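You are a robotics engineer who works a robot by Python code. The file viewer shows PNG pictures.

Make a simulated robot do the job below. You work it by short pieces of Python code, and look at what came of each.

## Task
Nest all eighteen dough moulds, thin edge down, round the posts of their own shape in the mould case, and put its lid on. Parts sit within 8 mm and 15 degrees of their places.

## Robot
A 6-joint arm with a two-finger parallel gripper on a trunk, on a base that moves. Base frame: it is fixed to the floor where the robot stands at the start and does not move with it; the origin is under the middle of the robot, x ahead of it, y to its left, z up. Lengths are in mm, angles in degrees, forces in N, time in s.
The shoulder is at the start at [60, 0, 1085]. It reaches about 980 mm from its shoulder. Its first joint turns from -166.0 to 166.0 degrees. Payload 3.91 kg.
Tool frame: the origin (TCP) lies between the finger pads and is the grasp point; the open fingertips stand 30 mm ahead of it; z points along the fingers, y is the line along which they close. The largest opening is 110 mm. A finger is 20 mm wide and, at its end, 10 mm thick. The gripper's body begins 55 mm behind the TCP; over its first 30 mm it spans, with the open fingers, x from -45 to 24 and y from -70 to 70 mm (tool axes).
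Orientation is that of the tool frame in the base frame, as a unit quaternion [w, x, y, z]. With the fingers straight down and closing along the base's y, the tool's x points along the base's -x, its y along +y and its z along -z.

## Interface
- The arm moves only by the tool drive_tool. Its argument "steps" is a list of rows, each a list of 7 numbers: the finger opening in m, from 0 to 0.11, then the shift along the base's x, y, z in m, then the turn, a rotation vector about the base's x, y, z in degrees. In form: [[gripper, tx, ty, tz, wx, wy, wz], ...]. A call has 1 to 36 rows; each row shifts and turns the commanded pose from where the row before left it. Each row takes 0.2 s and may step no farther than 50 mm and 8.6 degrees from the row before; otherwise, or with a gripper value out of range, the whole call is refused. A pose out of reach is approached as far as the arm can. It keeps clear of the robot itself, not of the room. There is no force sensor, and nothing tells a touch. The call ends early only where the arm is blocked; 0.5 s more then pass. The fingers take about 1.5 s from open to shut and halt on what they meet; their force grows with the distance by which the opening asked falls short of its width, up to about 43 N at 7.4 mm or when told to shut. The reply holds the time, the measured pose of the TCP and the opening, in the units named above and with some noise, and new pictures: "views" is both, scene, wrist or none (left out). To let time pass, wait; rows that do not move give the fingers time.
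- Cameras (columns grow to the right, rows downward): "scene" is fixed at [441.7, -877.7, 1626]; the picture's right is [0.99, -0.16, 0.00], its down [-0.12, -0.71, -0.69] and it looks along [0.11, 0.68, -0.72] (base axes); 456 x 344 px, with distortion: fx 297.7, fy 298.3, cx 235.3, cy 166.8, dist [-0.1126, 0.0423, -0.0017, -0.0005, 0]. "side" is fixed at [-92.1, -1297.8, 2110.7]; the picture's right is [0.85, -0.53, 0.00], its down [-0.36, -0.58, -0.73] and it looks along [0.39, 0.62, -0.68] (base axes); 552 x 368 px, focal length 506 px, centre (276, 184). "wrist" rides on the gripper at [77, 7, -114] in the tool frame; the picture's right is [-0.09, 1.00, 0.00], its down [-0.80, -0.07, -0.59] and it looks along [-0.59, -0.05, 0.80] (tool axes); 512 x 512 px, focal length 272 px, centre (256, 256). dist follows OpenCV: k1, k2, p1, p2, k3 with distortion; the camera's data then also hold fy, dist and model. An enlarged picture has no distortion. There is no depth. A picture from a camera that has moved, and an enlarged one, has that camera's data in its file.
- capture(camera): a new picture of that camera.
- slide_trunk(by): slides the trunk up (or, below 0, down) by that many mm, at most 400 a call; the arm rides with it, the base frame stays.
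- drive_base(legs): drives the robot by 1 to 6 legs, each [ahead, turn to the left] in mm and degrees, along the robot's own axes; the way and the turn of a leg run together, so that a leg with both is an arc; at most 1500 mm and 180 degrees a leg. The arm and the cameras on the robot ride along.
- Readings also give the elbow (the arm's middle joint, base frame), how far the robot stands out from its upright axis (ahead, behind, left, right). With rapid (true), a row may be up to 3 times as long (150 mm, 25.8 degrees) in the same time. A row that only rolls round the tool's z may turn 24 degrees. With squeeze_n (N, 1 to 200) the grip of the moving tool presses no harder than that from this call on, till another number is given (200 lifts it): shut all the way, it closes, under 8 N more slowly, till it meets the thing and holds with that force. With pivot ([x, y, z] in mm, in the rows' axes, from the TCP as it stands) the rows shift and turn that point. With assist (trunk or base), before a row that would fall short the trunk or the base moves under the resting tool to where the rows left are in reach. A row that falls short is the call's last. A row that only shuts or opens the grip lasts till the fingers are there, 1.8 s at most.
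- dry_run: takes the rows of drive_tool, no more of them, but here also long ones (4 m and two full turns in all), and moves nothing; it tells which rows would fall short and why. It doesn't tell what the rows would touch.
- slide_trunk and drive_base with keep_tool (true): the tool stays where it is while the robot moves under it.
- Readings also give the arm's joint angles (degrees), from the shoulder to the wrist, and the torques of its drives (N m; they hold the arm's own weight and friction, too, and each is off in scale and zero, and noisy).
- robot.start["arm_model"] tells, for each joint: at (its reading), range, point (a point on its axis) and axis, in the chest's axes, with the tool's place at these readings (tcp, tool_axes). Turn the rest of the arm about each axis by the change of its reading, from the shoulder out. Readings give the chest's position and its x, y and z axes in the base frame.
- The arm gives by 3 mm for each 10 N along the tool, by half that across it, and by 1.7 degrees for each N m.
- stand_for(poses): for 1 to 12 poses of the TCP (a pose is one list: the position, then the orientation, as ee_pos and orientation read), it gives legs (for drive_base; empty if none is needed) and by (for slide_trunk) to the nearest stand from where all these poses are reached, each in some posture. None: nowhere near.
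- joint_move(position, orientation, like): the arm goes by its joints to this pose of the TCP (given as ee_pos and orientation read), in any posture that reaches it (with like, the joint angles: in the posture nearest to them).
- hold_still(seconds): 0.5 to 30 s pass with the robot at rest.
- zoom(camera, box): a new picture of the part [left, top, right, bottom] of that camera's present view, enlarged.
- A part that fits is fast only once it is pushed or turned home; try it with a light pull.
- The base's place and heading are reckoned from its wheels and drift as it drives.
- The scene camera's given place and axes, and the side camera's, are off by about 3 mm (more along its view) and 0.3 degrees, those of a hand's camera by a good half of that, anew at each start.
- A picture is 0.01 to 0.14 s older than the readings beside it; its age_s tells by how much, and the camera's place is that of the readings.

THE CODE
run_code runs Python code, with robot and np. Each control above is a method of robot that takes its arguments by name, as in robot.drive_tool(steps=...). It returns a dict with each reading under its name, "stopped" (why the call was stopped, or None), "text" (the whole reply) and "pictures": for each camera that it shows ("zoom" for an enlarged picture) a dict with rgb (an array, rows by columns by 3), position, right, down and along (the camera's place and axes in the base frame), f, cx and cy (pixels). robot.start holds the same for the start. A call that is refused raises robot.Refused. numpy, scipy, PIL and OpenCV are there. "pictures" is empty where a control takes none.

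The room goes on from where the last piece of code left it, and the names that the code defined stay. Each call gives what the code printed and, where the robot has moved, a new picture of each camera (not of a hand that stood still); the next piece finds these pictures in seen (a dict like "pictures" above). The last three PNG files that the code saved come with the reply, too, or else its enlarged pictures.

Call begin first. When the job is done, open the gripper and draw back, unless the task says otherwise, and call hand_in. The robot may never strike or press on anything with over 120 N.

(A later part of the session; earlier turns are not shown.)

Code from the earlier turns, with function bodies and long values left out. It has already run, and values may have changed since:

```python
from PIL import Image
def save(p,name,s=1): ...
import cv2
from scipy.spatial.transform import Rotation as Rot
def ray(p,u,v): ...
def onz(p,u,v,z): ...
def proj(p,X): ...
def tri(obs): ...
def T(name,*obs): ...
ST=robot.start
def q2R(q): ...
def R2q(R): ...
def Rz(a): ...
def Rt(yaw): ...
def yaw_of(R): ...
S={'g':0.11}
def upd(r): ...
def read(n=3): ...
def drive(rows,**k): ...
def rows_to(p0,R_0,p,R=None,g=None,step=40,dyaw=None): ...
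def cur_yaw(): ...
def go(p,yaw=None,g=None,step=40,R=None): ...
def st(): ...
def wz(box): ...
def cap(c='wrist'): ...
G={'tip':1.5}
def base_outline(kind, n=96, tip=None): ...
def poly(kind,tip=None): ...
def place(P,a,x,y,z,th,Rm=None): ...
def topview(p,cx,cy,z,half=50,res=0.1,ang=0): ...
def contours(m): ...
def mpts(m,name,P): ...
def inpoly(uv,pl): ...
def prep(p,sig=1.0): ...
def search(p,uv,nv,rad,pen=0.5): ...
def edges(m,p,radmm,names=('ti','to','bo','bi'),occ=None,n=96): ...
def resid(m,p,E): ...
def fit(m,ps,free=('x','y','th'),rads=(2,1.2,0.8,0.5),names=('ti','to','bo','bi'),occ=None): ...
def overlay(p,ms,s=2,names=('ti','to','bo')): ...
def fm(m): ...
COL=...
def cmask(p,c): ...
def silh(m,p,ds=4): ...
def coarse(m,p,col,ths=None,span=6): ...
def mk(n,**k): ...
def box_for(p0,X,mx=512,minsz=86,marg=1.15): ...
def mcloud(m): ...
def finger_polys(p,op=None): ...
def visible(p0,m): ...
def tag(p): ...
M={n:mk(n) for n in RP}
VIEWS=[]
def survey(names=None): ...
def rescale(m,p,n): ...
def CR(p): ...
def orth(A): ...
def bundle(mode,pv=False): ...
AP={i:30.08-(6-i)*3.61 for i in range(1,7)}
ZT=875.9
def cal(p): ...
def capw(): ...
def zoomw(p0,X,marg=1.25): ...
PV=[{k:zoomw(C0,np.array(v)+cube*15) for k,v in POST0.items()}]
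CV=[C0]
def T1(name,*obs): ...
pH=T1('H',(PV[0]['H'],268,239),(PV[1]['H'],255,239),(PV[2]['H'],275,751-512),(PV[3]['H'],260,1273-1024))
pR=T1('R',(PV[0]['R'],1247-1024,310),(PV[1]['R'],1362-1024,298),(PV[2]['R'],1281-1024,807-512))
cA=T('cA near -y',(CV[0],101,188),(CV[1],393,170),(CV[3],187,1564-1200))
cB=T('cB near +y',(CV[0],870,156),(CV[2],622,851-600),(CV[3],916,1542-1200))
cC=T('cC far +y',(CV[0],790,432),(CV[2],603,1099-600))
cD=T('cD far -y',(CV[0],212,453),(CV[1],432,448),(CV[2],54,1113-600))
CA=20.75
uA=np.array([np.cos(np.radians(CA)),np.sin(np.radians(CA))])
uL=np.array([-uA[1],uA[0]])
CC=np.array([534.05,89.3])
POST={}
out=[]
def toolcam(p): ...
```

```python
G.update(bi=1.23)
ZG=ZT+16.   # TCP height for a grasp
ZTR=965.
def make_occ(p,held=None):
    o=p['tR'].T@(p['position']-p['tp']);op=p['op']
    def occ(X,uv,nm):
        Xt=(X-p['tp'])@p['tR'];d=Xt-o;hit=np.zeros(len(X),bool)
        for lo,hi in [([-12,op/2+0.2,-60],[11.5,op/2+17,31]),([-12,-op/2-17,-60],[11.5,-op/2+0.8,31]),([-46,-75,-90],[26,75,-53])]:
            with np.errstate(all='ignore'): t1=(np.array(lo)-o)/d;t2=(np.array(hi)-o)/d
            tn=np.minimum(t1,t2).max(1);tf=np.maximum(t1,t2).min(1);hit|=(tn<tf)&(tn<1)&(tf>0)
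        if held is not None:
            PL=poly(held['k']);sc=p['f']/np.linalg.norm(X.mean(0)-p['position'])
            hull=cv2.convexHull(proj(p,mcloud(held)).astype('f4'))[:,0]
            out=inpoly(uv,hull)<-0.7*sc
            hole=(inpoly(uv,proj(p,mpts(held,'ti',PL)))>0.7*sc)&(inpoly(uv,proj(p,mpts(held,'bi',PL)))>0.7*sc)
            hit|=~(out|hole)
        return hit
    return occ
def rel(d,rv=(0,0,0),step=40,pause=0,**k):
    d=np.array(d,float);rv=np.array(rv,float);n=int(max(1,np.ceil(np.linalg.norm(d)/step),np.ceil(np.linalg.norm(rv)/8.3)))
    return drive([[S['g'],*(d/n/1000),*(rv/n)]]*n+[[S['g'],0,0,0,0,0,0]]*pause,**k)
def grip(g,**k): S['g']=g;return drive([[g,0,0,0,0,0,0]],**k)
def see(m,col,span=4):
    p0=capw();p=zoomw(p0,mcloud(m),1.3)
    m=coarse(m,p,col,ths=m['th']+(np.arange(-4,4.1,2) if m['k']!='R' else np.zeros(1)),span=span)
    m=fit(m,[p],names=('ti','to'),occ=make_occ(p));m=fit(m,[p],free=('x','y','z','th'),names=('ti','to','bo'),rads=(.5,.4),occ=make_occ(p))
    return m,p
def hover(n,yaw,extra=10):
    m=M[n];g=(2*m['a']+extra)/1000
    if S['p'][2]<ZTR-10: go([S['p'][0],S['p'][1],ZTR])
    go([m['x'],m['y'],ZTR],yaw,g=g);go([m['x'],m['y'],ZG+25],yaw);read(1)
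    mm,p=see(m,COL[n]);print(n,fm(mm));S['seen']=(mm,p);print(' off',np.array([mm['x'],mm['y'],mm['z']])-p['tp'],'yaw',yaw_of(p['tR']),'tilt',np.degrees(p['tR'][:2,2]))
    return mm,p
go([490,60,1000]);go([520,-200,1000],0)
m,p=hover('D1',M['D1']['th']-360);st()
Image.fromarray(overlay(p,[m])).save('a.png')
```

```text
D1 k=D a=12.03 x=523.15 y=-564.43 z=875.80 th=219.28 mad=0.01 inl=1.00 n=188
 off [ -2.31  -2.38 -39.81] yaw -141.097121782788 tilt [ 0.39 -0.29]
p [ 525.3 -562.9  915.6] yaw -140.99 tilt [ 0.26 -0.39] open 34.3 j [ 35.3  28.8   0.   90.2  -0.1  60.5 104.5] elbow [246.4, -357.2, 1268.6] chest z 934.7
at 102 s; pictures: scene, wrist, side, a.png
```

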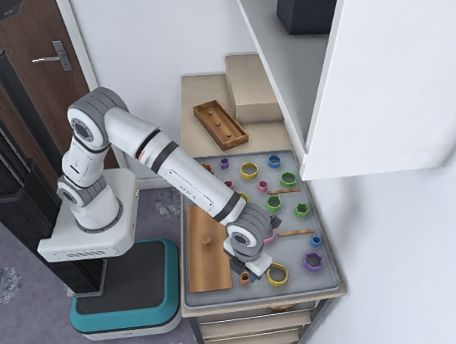

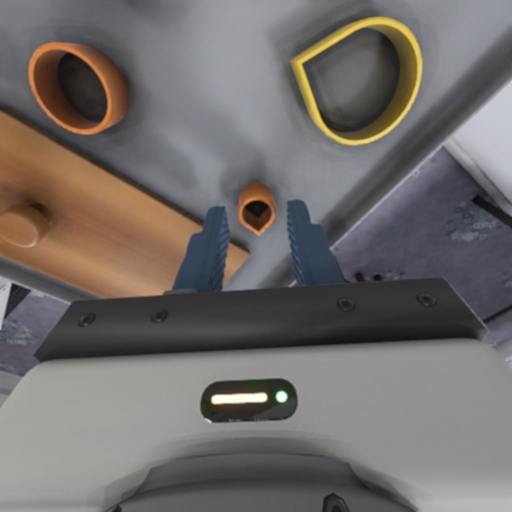

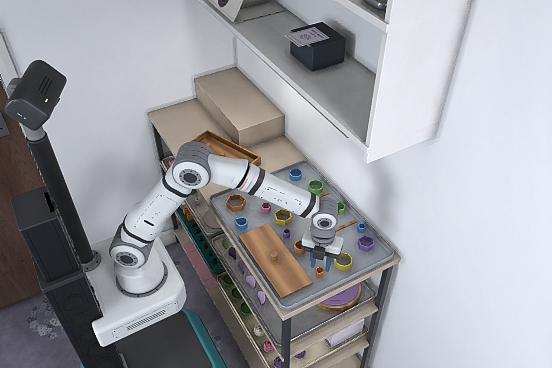

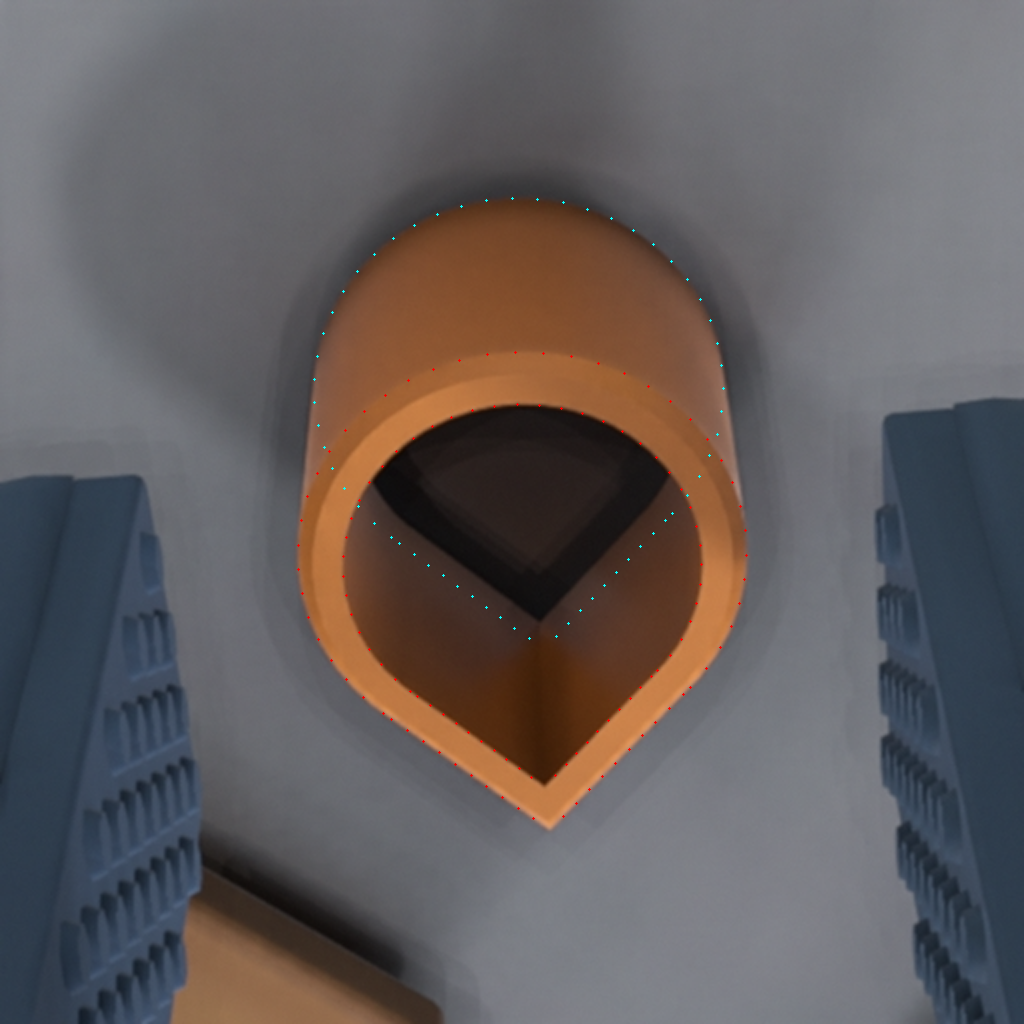

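```python
_go=go
def go(*a,**k): _go(*a,**k);read(1)
def align(n,yaw,h,tol=0.5,it=4,R=None):
    for i in range(it):
        mm,p=S['seen'];Rw=Rt(yaw) if R is None else R
        d=np.array([mm['x'],mm['y'],mm['z']+h])-p['tp']-Rw@np.array([-0.3,0.45,0])
        rv=Rot.from_matrix(Rw@p['tR'].T).as_rotvec(degrees=True)
        print('  align',d,rv)
        if np.linalg.norm(d[:2])<tol and np.abs(rv).max()<0.25: break
        rel(d,rv);read(1);S['seen']=see(mm,COL[n],2)
    return d
align('D1',M['D1']['th']-360,41)
```

```text
align [-2.36 -1.84  1.19] [ 0.29  0.39 -0.09]
  align [-0.03 -0.03 -0.1 ] [ 0.34 -0.16 -0.11]
  align [-0.08  0.3   0.14] [-0.21 -0.06  0.34]
  align [-0.26  0.31 -0.67] [-0.23 -0.11 -0.03]
at 105 s; pictures: scene, wrist, side, 245_zoom.png, 249_zoom.png, 253_zoom.png
```

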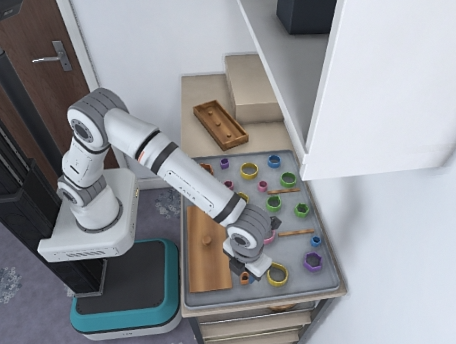

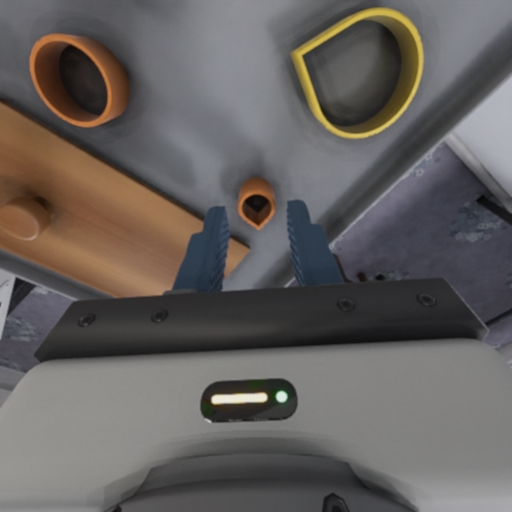

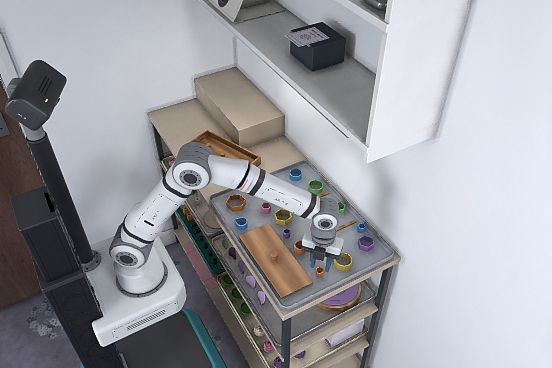

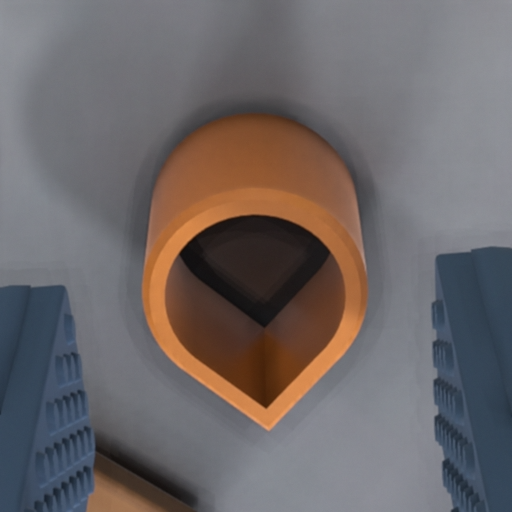

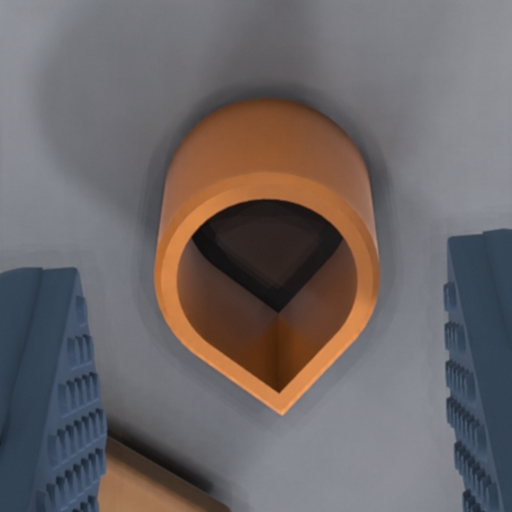

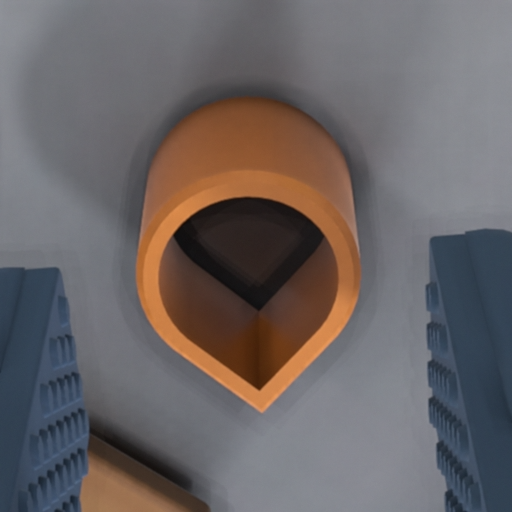

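```python
def to_tool(m,p):
    Rm=Rot.from_rotvec([m.get('rx',0),m.get('ry',0),0],degrees=True).as_matrix()@Rz(m['th'])
    return {'k':m['k'],'a':m['a'],'t':p['tR'].T@(np.array([m['x'],m['y'],m['z']])-p['tp']),'R':p['tR'].T@Rm}
def from_tool(h,p):
    X=p['tp']+p['tR']@h['t'];Rm=p['tR']@h['R'];zz=Rm[:,2];ax=np.cross([0,0,1],zz);s=np.linalg.norm(ax);rv=ax/max(s,1e-9)*np.degrees(np.arcsin(s))
    R2=Rot.from_rotvec(rv,degrees=True).as_matrix().T@Rm
    return {'k':h['k'],'a':h['a'],'x':float(X[0]),'y':float(X[1]),'z':float(X[2]),'th':float(np.degrees(np.arctan2(R2[1,0],R2[0,0]))),'rx':float(rv[0]),'ry':float(rv[1])}
ALL6=('x','y','z','th','rx','ry')
def see_held(rads=(1.5,1,.6,.4),extra=None,marg=1.3):
    p0=capw();m=from_tool(S['held'],p0);X=mcloud(m) if extra is None else np.vstack([mcloud(m),extra])
    p=zoomw(p0,X,marg);oc=make_occ(p)
    m=fit(m,[p],free=('x','y','th'),names=('ti','to'),rads=rads,occ=oc)
    m=fit(m,[p],free=ALL6,names=('ti','to','bo','bi'),rads=(.8,.5,.35),occ=oc)
    S['held']=to_tool(m,p);return m,p
def hinfo(m): h=S['held'];return 'held t %s rel yaw %.2f tilt %.2f %.2f mad %.2f inl %.2f n %d'%(h['t'],(np.degrees(np.arctan2(h['R'][1,0],-h['R'][0,0]))),m['rx'],m['ry'],m['mad'],m['inl'],m['n'])
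def grasp(n,sq=15):
    mm,p=S['seen'];rel([0,0,mm['z']+16-p['tp'][2]],step=9);read(1)
    mm,p=see(mm,COL[n],2);S['held']=to_tool(mm,p);print('  before shut',S['held']['t'])
    grip(0,squeeze_n=sq);read(1);print('  opening',S['r']['opening'],'of',round(2*mm['a'],1))
    rel([0,0,12],step=6);rel([0,0,ZTR-ZG-12]);read(1)
    m,p=see_held();print('  '+hinfo(m));return m,p
m,p=grasp('D1');Image.fromarray(overlay(p,[m])).save('a.png')
```

```text
before shut [-0.66  0.95 15.45]
  opening 23.7 of 24.1
  held t [-0.69  0.52 15.73] rel yaw 0.39 tilt -0.03 0.49 mad 0.01 inl 1.00 n 208
at 111 s; pictures: scene, wrist, side, a.png
```

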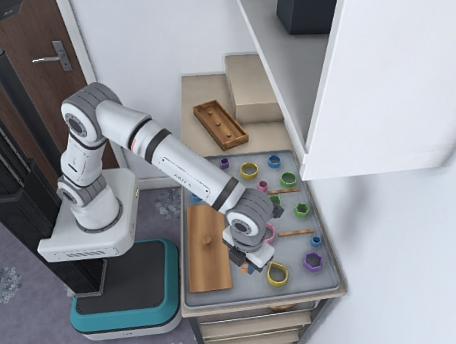

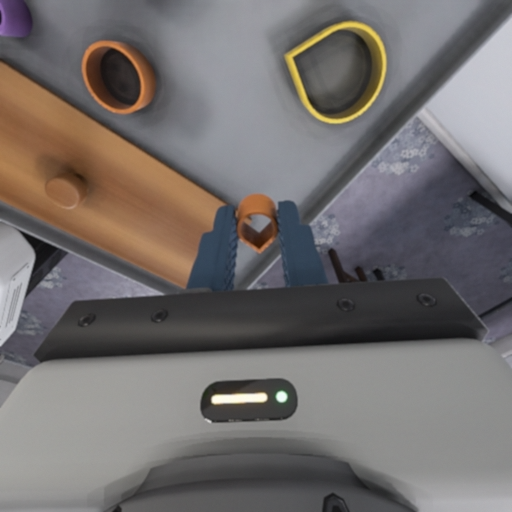

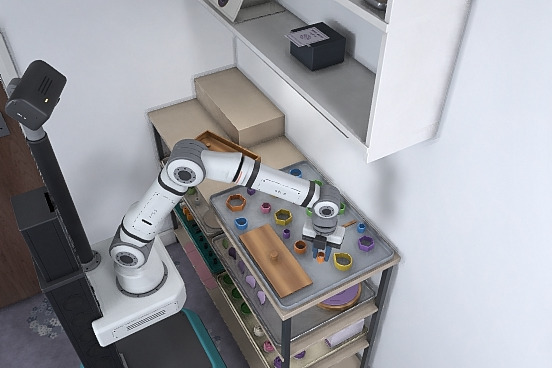

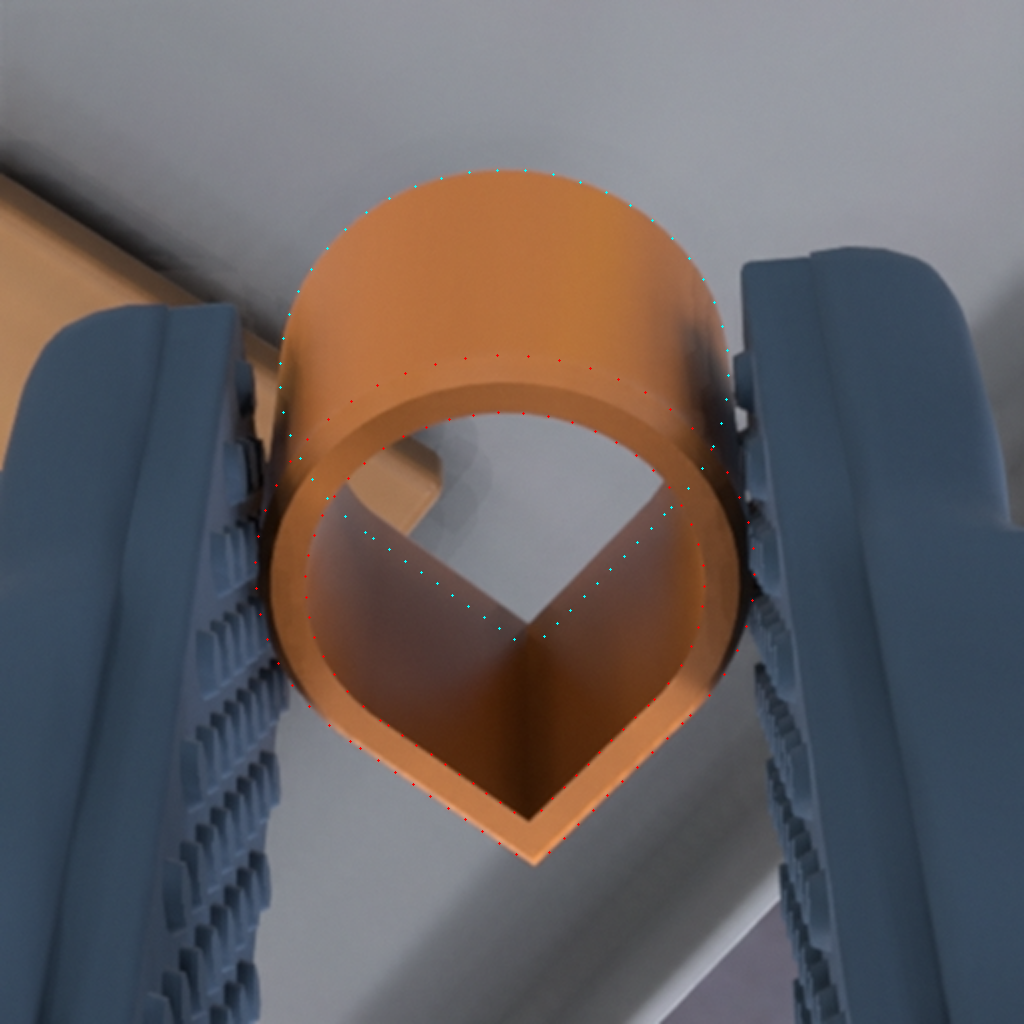

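```python
ZF=861.5;ZN=ZF+22
TG={k:{'k':k,'a':8.42,'w':0.6,'c':0.6,'h':10.,'bo':0.,'x':x,'y':y,'z':871.5,'th':CA,'post':True} for k,(x,y) in {'H':(563.6,11.8),'D':(528.4,87.4),'R':(504.7,167.3)}.items()}
POSTS={k:dict(v) for k,v in TG.items()};NEST={k:[] for k in 'HDR'}
def see_target(k,wide=True):
    t=dict(TG[k]);p0=capw();hm=from_tool(S['held'],p0) if S.get('held') else None
    p=zoomw(p0,mcloud(t),1.3);oc=make_occ(p,hm);names=('ti',) if t.get('post') else ('ti','to')
    best=None
    for dx,dy in ([(0,0),(1,0),(-1,0),(0,1),(0,-1),(1,1),(1,-1),(-1,1),(-1,-1)] if wide else [(0,0)]):
        mm=fit({**t,'x':t['x']+dx,'y':t['y']+dy},[p],free=('x','y'),names=names,rads=(1,.6,.4),occ=oc)
        if best is None or mm['n']*mm['inl']>best['n']*best['inl']: best=mm
    if t.get('post'): mm=fit(best,[p],free=('x','y','th'),names=names,rads=(.5,.4),occ=oc)
    else: mm=fit(best,[p],free=('x','y','z','th'),names=names,rads=(.6,.5,.4),occ=oc)
    return mm,p
def wrap(a,k): per={'H':60,'D':360,'R':1e-9}[k];return 0. if k=='R' else (a+per/2)%per-per/2
def correction(hm,t,gap,tha=None):
    # shift and turn that put the held mould's bottom 'gap' above the target's top, level and aligned
    rv=np.array([-hm['rx'],-hm['ry'],wrap((t['th'] if tha is None else tha)-hm['th'],hm['k'])])
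    return np.array([t['x'],t['y'],t['z']+gap+22])-np.array([hm['x'],hm['y'],hm['z']]),rv
def apply(d,rv,hm,p,**k):
    X=np.array([hm['x'],hm['y'],hm['z']])-p['tp'];d=d-(Rot.from_rotvec(rv,degrees=True).apply(X)-X);rel(d,rv,**k);read(1)
def carry(k,yaw=CA):
    t=TG[k];a=S['held']['a'];off=np.array([np.cos(np.radians(yaw)),np.sin(np.radians(yaw))])*min(2*a+2,45)
    if S['p'][1]<-100: go([530,-120,ZTR],yaw)
    go([t['x']+off[0],t['y']+off[1],ZTR],yaw);go([t['x']+off[0],t['y']+off[1],940],yaw)
    hm,ph=see_held();t,p=see_target(k);print(' target',fm(t));print(' '+hinfo(hm));S['tv']=(t,p);S['hv']=(hm,ph)
    return t,p
t,p=carry('D');st();Image.fromarray(overlay(p,[t])).save('a.png')
```

```text
target k=D a=8.42 w=0.60 c=0.60 h=10.00 bo=0.00 x=529.04 y=87.15 z=871.50 th=20.70 post=True mad=0.05 inl=0.83 n=86
 held t [-0.7   0.49 15.7 ] rel yaw 0.51 tilt 0.13 0.02 mad 0.02 inl 0.96 n 210
p [554.4  96.1 938.6] yaw 20.62 tilt [ 0.02 -0.11] open 23.7 j [-34.6  29.5   0.   85.3  -0.1  65.2  12.6] elbow [259.6, -95.4, 1263.1] chest z 934.7
at 119 s; pictures: scene, wrist, side, a.png
```

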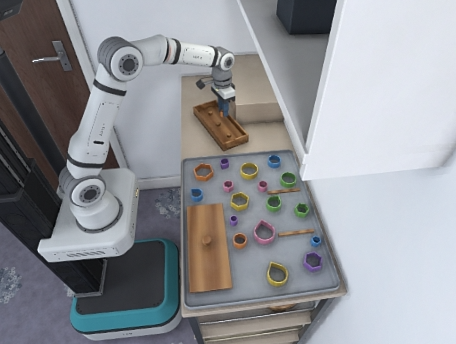

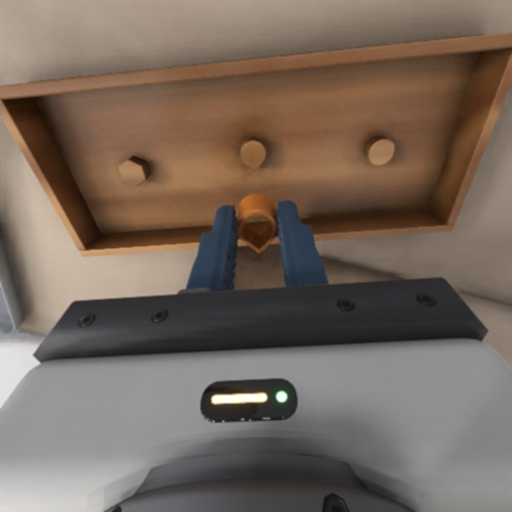

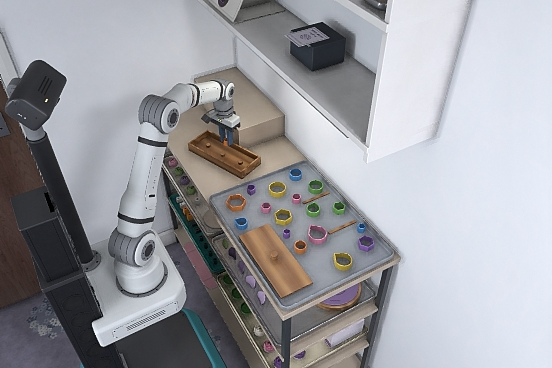

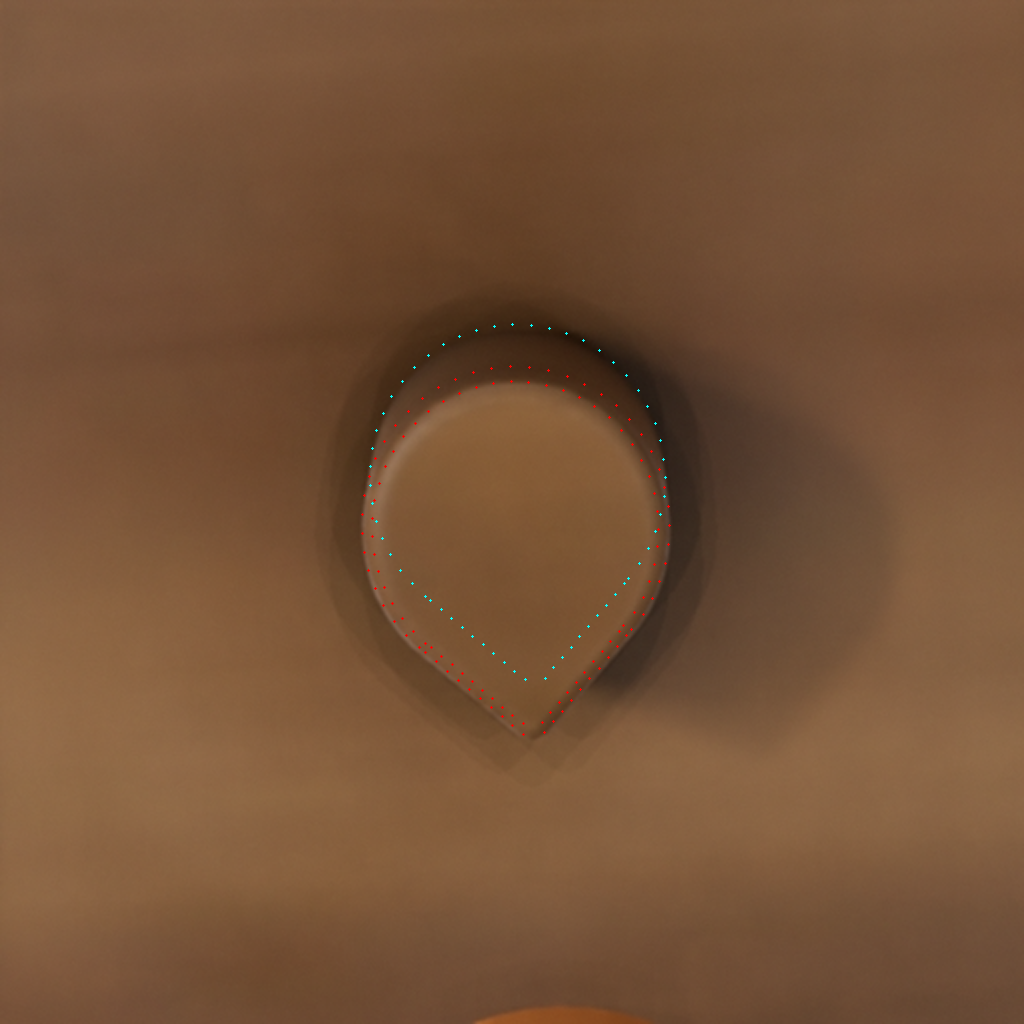

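```python
def scene_zoom(X,half=38):
    p=ST['pictures']['scene'];Xc=(np.array(X)-p['position']);c=np.array([[Xc@p['right'],Xc@p['down'],Xc@p['along']]])
    uv=cv2.projectPoints(c,np.zeros(3),np.zeros(3),np.array([[p['f'],0,p['cx']],[0,p['fy'],p['cy']],[0,0,1]]),np.array(p['dist'],float))[0].ravel()
    return robot.zoom(camera='scene',box=[int(uv[0]-half),int(uv[1]-half*.75),int(uv[0]+half),int(uv[1]+half*.75)])['pictures']['zoom']
def to_hover(k,gap=3):
    t,p=S['tv'];hm,ph=S['hv'];TG[k]={**TG[k],**{q:t[q] for q in('x','y','z','th')}}
    d,rv=correction(hm,t,gap);print(' to hover',d,rv)
    apply(d*[1,1,0],rv,hm,ph);rel([0,0,d[2]],step=12);read(1)
    hm,ph=see_held();S['hv']=(hm,ph);print(' by readings',*correction(hm,TG[k],gap))
    return hm,ph
hm,ph=to_hover('D')
Image.fromarray(overlay(ph,[TG['D']])).save('a.png');save(scene_zoom([528,87,875]),'b.png',2)
```

```text
to hover [-25.21  -9.85 -25.86] [-0.13 -0.02 -0.51]
 by readings [ 1.34  0.77 -0.41] [-0.01  0.12  0.13]
at 122 s; pictures: scene, wrist, side, a.png, b.png
```

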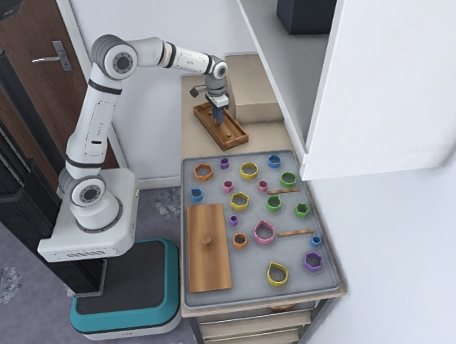

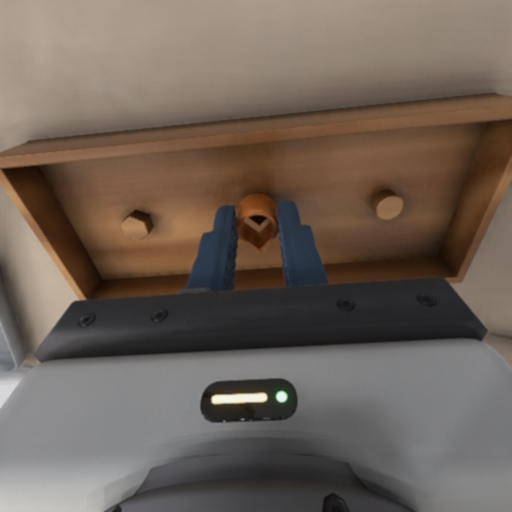

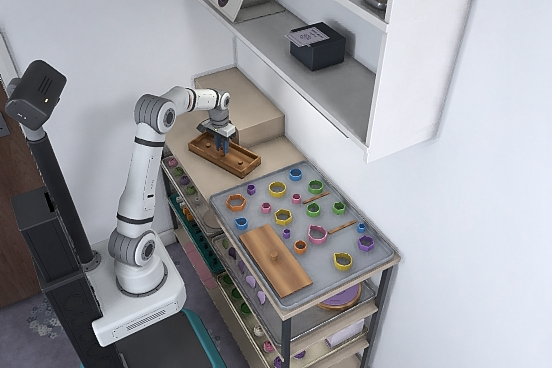

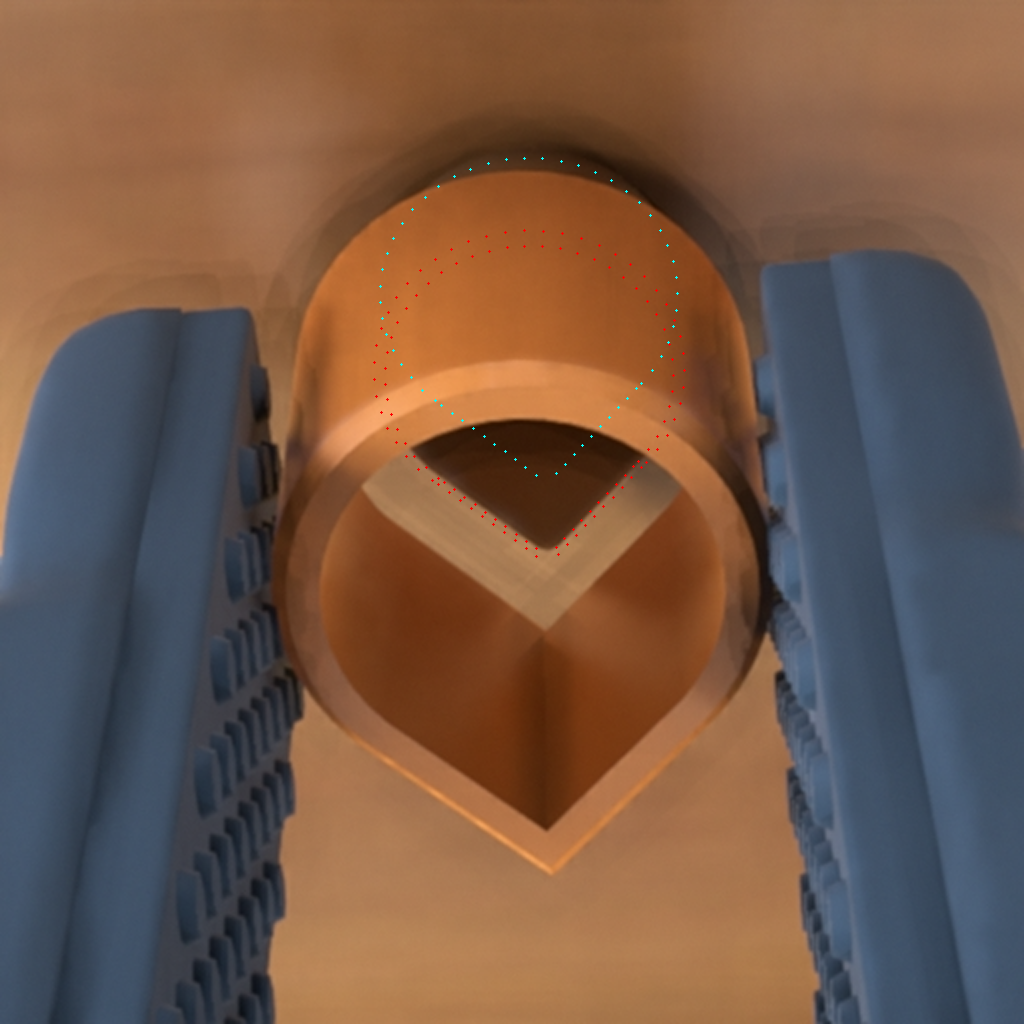

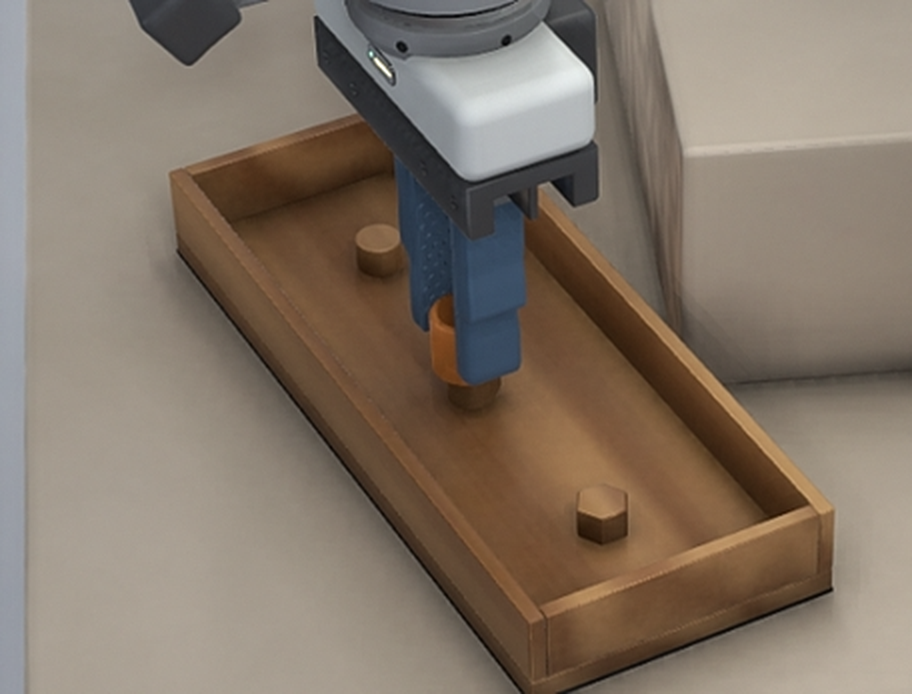

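```python
def meas_pair(k):
    hm,p=see_held(rads=(.6,),extra=mcloud(TG[k]),marg=1.2);t=dict(TG[k]);oc=make_occ(p,hm)
    names=('to',) if t.get('post') else ('ti','to');best=None
    for dx,dy in [(0,0),(1,0),(-1,0),(0,1),(0,-1)]:
        mm=fit({**t,'x':t['x']+dx,'y':t['y']+dy},[p],free=('x','y'),names=names,rads=(1,.6,.4),occ=oc)
        if best is None or mm['n']*mm['inl']>best['n']*best['inl']: best=mm
    S['hv']=(hm,p);S['tv']=(best,p);return hm,best,p
def fine(k,gap=3,tol=0.35,it=5):
    for i in range(it):
        hm,t,p=meas_pair(k);d,rv=correction(hm,t,gap)
        print(' fine d',d,'rv',rv,'tgt dev %.2f %.2f'%(t['x']-TG[k]['x'],t['y']-TG[k]['y']),'n',t['n'],'inl %.2f'%t['inl'])
        if np.linalg.norm(d[:2])<tol and np.abs(rv).max()<0.6: return True
        if np.linalg.norm(d[:2])>3.5 or t['inl']<0.6: return False
        if i==it-1: return np.linalg.norm(d[:2])<0.6
        apply(d*[1,1,0],rv*(np.abs(rv).max()>0.5),hm,p)
print(fine('D'));Image.fromarray(overlay(S['tv'][1],[S['tv'][0]])).save('a.png')
```

```text
fine d [ 0.76  0.64 -0.39] rv [-0.01  0.12  0.14] tgt dev -0.58 -0.11 n 33 inl 1.00
 fine d [-0.14  0.89 -1.46] rv [-0.09  0.18  0.14] tgt dev -0.53 0.57 n 29 inl 1.00
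 fine d [-0.82 -0.24 -0.48] rv [-0.17  0.13  0.16] tgt dev -0.78 0.19 n 27 inl 1.00
 fine d [ 0.24 -0.44 -0.53] rv [-0.11  0.16  0.15] tgt dev -0.68 -0.13 n 30 inl 1.00
 fine d [ 0.26 -0.42 -0.54] rv [-0.1   0.16  0.16] tgt dev -0.67 -0.12 n 30 inl 1.00
True
at 125 s; pictures: scene, wrist, side, a.png
```

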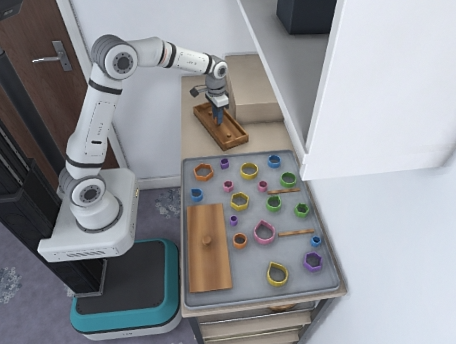

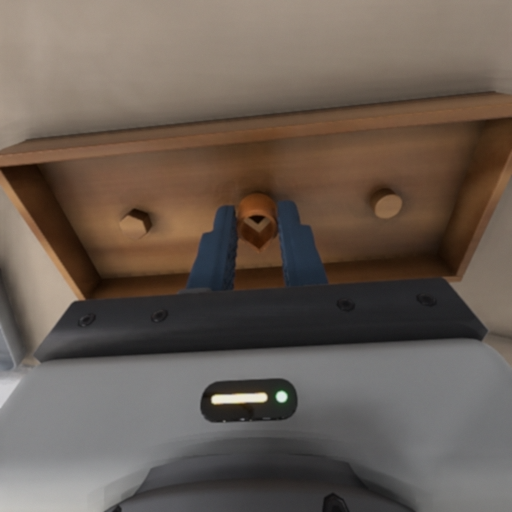

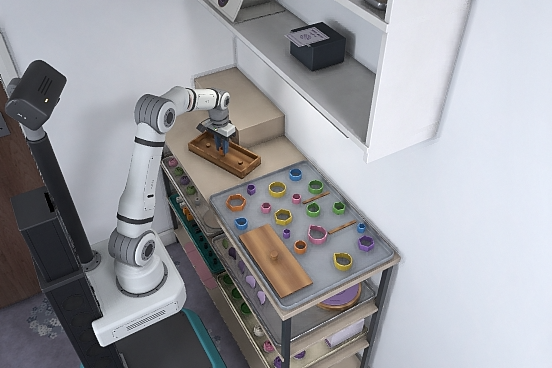

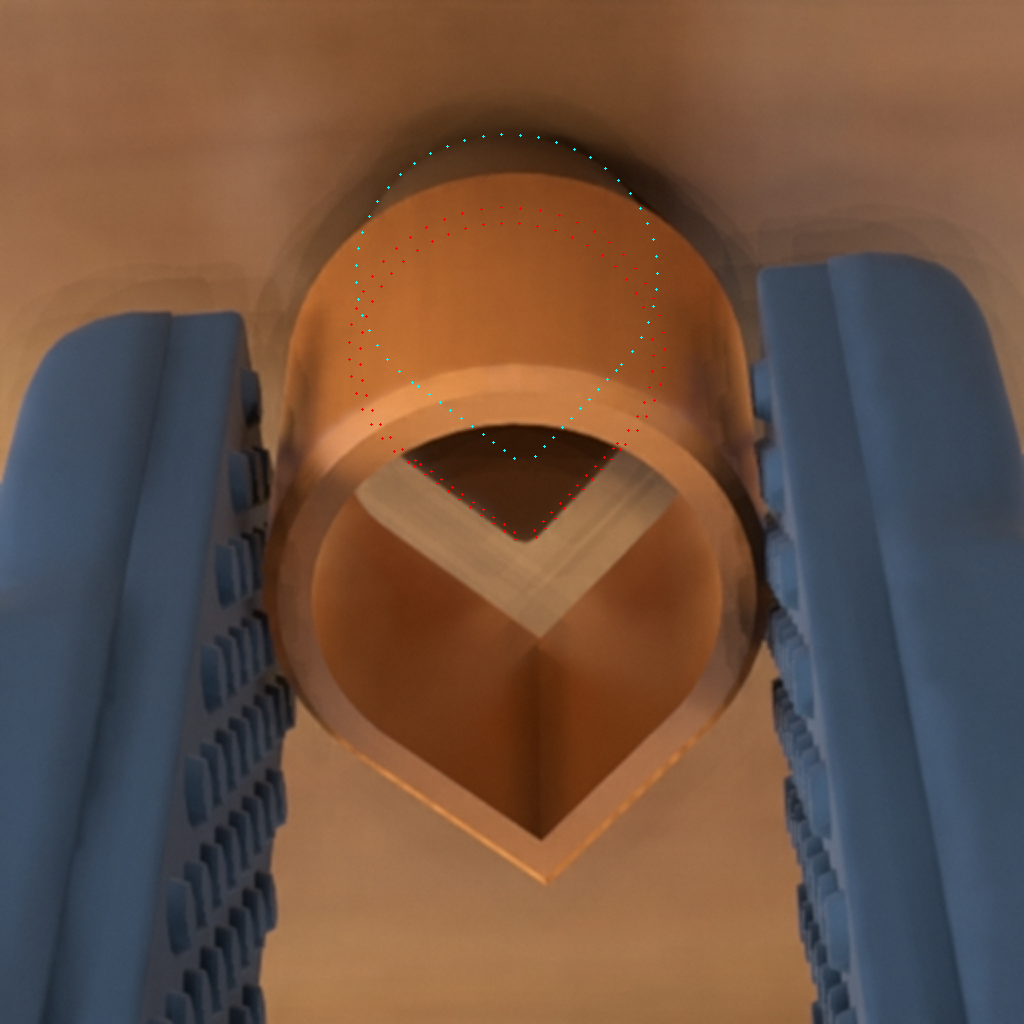

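```python
hm,p=S['hv'];z0=hm['z'];print(z0)
def stepdown(dz,step=2):
    rel([0,0,-dz],step=step);read(2);hm,p=see_held(rads=(1,.6));S['hv']=(hm,p)
    print('  top z %.2f xy %.2f %.2f'%(hm['z'],hm['x'],hm['y']),'tq',S['tq'][[0,1,3,5]],hinfo(hm));return hm,p
stepdown(6);stepdown(4);hm,p=stepdown(2)
Image.fromarray(overlay(p,[hm])).save('a.png');save(scene_zoom([528,87,875]),'b.png',2)
```

```text
897.0367259869544
  top z 891.18 xy 528.29 86.88 tq [  2.06 -19.24  -7.96   0.18] held t [-0.67  0.51 15.62] rel yaw 0.34 tilt 0.00 -0.09 mad 0.02 inl 1.00 n 210
  top z 888.42 xy 528.01 87.39 tq [  2.02 -19.16  -8.08   0.2 ] held t [-0.68  0.5  15.64] rel yaw 0.45 tilt 0.18 -0.03 mad 0.02 inl 0.91 n 210
  top z 885.41 xy 527.56 87.56 tq [  1.87 -19.28  -8.01   0.17] held t [-0.72  0.5  15.7 ] rel yaw 0.43 tilt 0.17 0.01 mad 0.02 inl 0.91 n 193
at 130 s; pictures: scene, wrist, side, a.png, b.png
```

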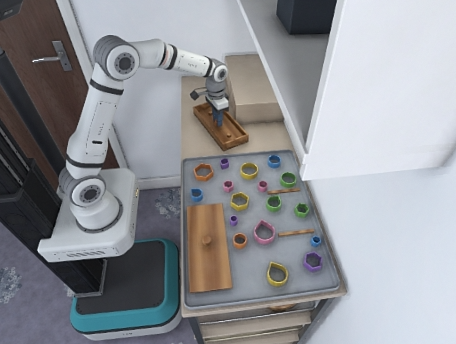

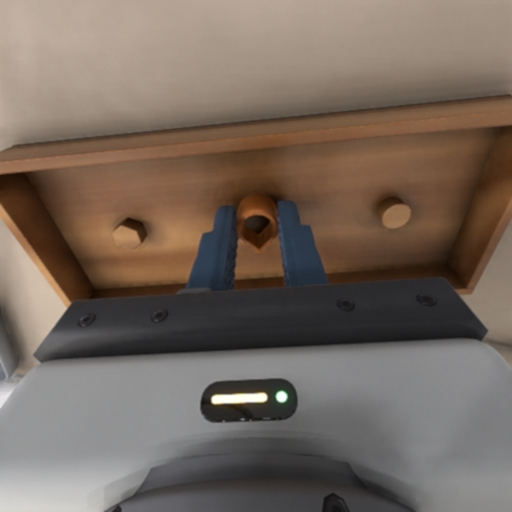

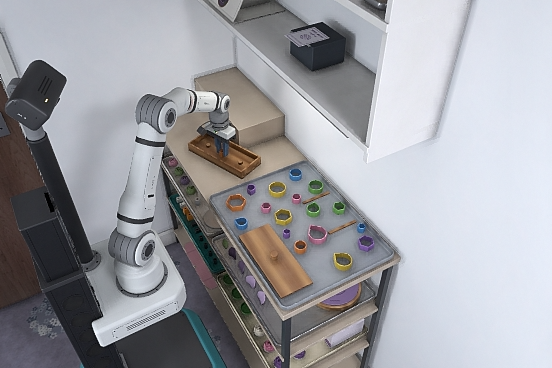

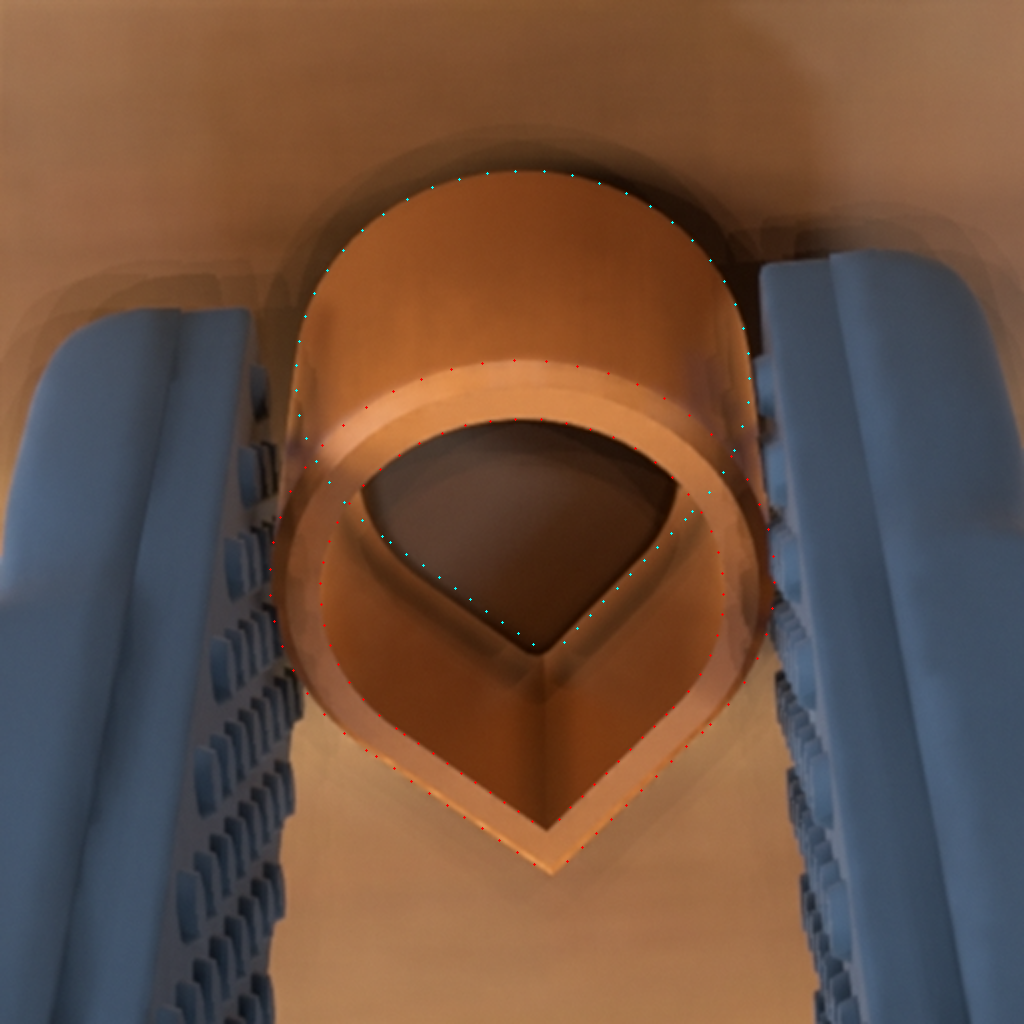

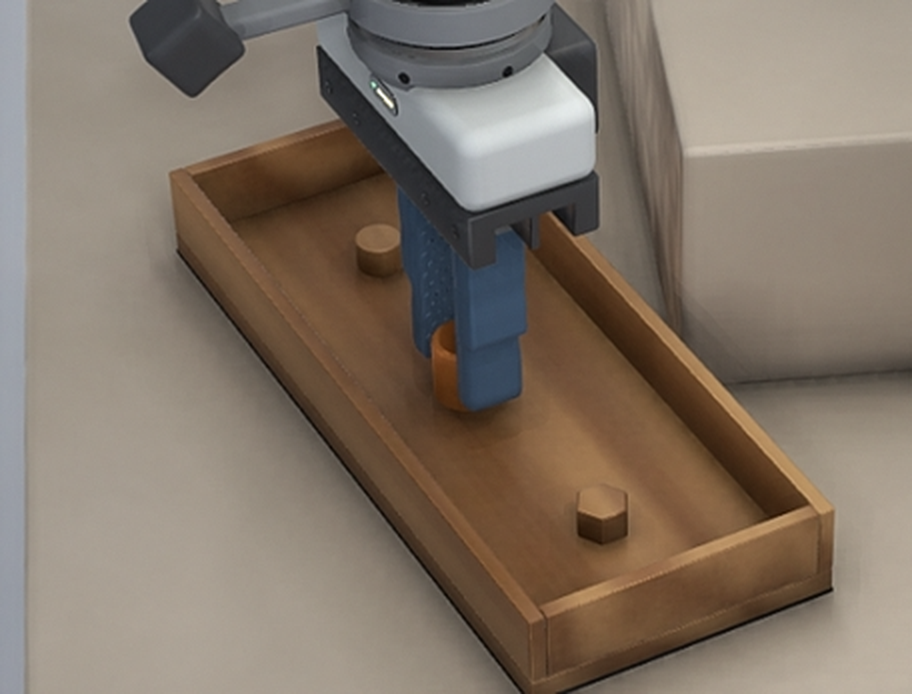

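```python
stepdown(1.5);stepdown(1.2)
```

```text
top z 884.15 xy 528.39 87.44 tq [  2.09 -19.34  -8.09   0.23] held t [-0.74  0.51 15.74] rel yaw 0.36 tilt 0.14 0.07 mad 0.01 inl 0.97 n 179
  top z 883.75 xy 528.81 87.30 tq [  1.92 -19.41  -7.93   0.17] held t [-0.8   0.51 15.82] rel yaw 0.33 tilt 0.11 -0.02 mad 0.02 inl 0.97 n 178
at 133 s; pictures: scene, wrist, side, 326_zoom.png, 331_zoom.png
```

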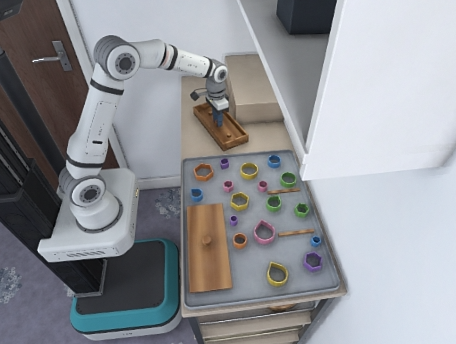

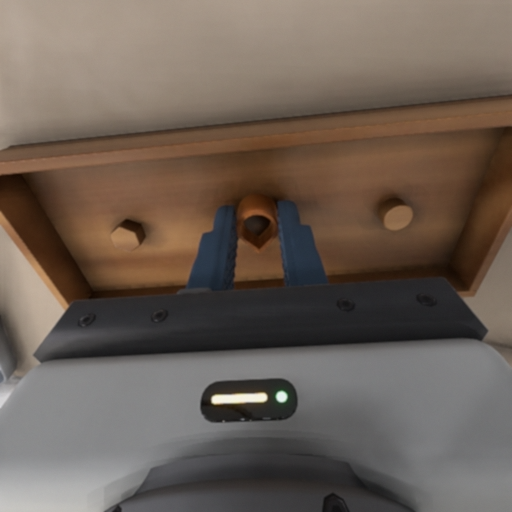

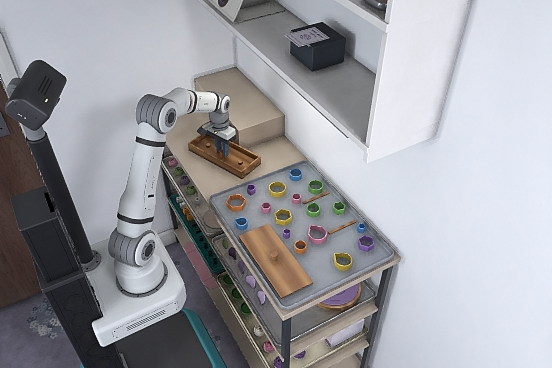

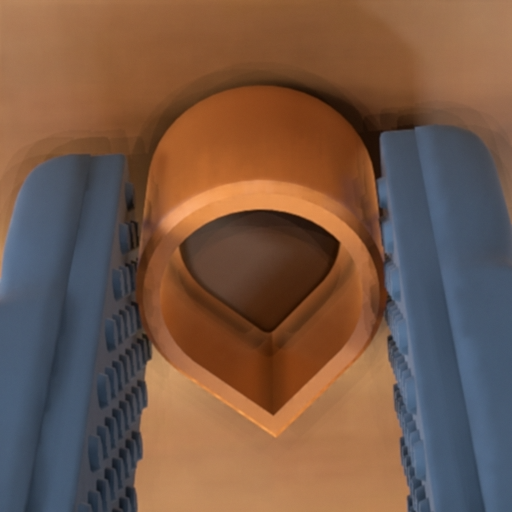

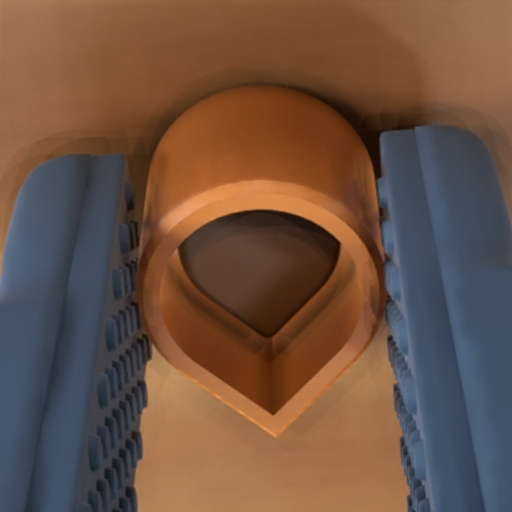

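```python
stepdown(1.2);stepdown(1.2)
```

```text
top z 882.17 xy 528.20 87.93 tq [  1.89 -18.57  -7.25   0.27] held t [-0.78  0.51 15.8 ] rel yaw 0.34 tilt 0.11 0.05 mad 0.01 inl 0.95 n 176
  top z 882.14 xy 528.26 87.91 tq [  1.9  -17.79  -6.87   0.21] held t [-0.79  0.51 15.81] rel yaw 0.33 tilt 0.07 0.05 mad 0.02 inl 0.96 n 174
at 136 s; pictures: scene, wrist, side, 337_zoom.png, 342_zoom.png
```

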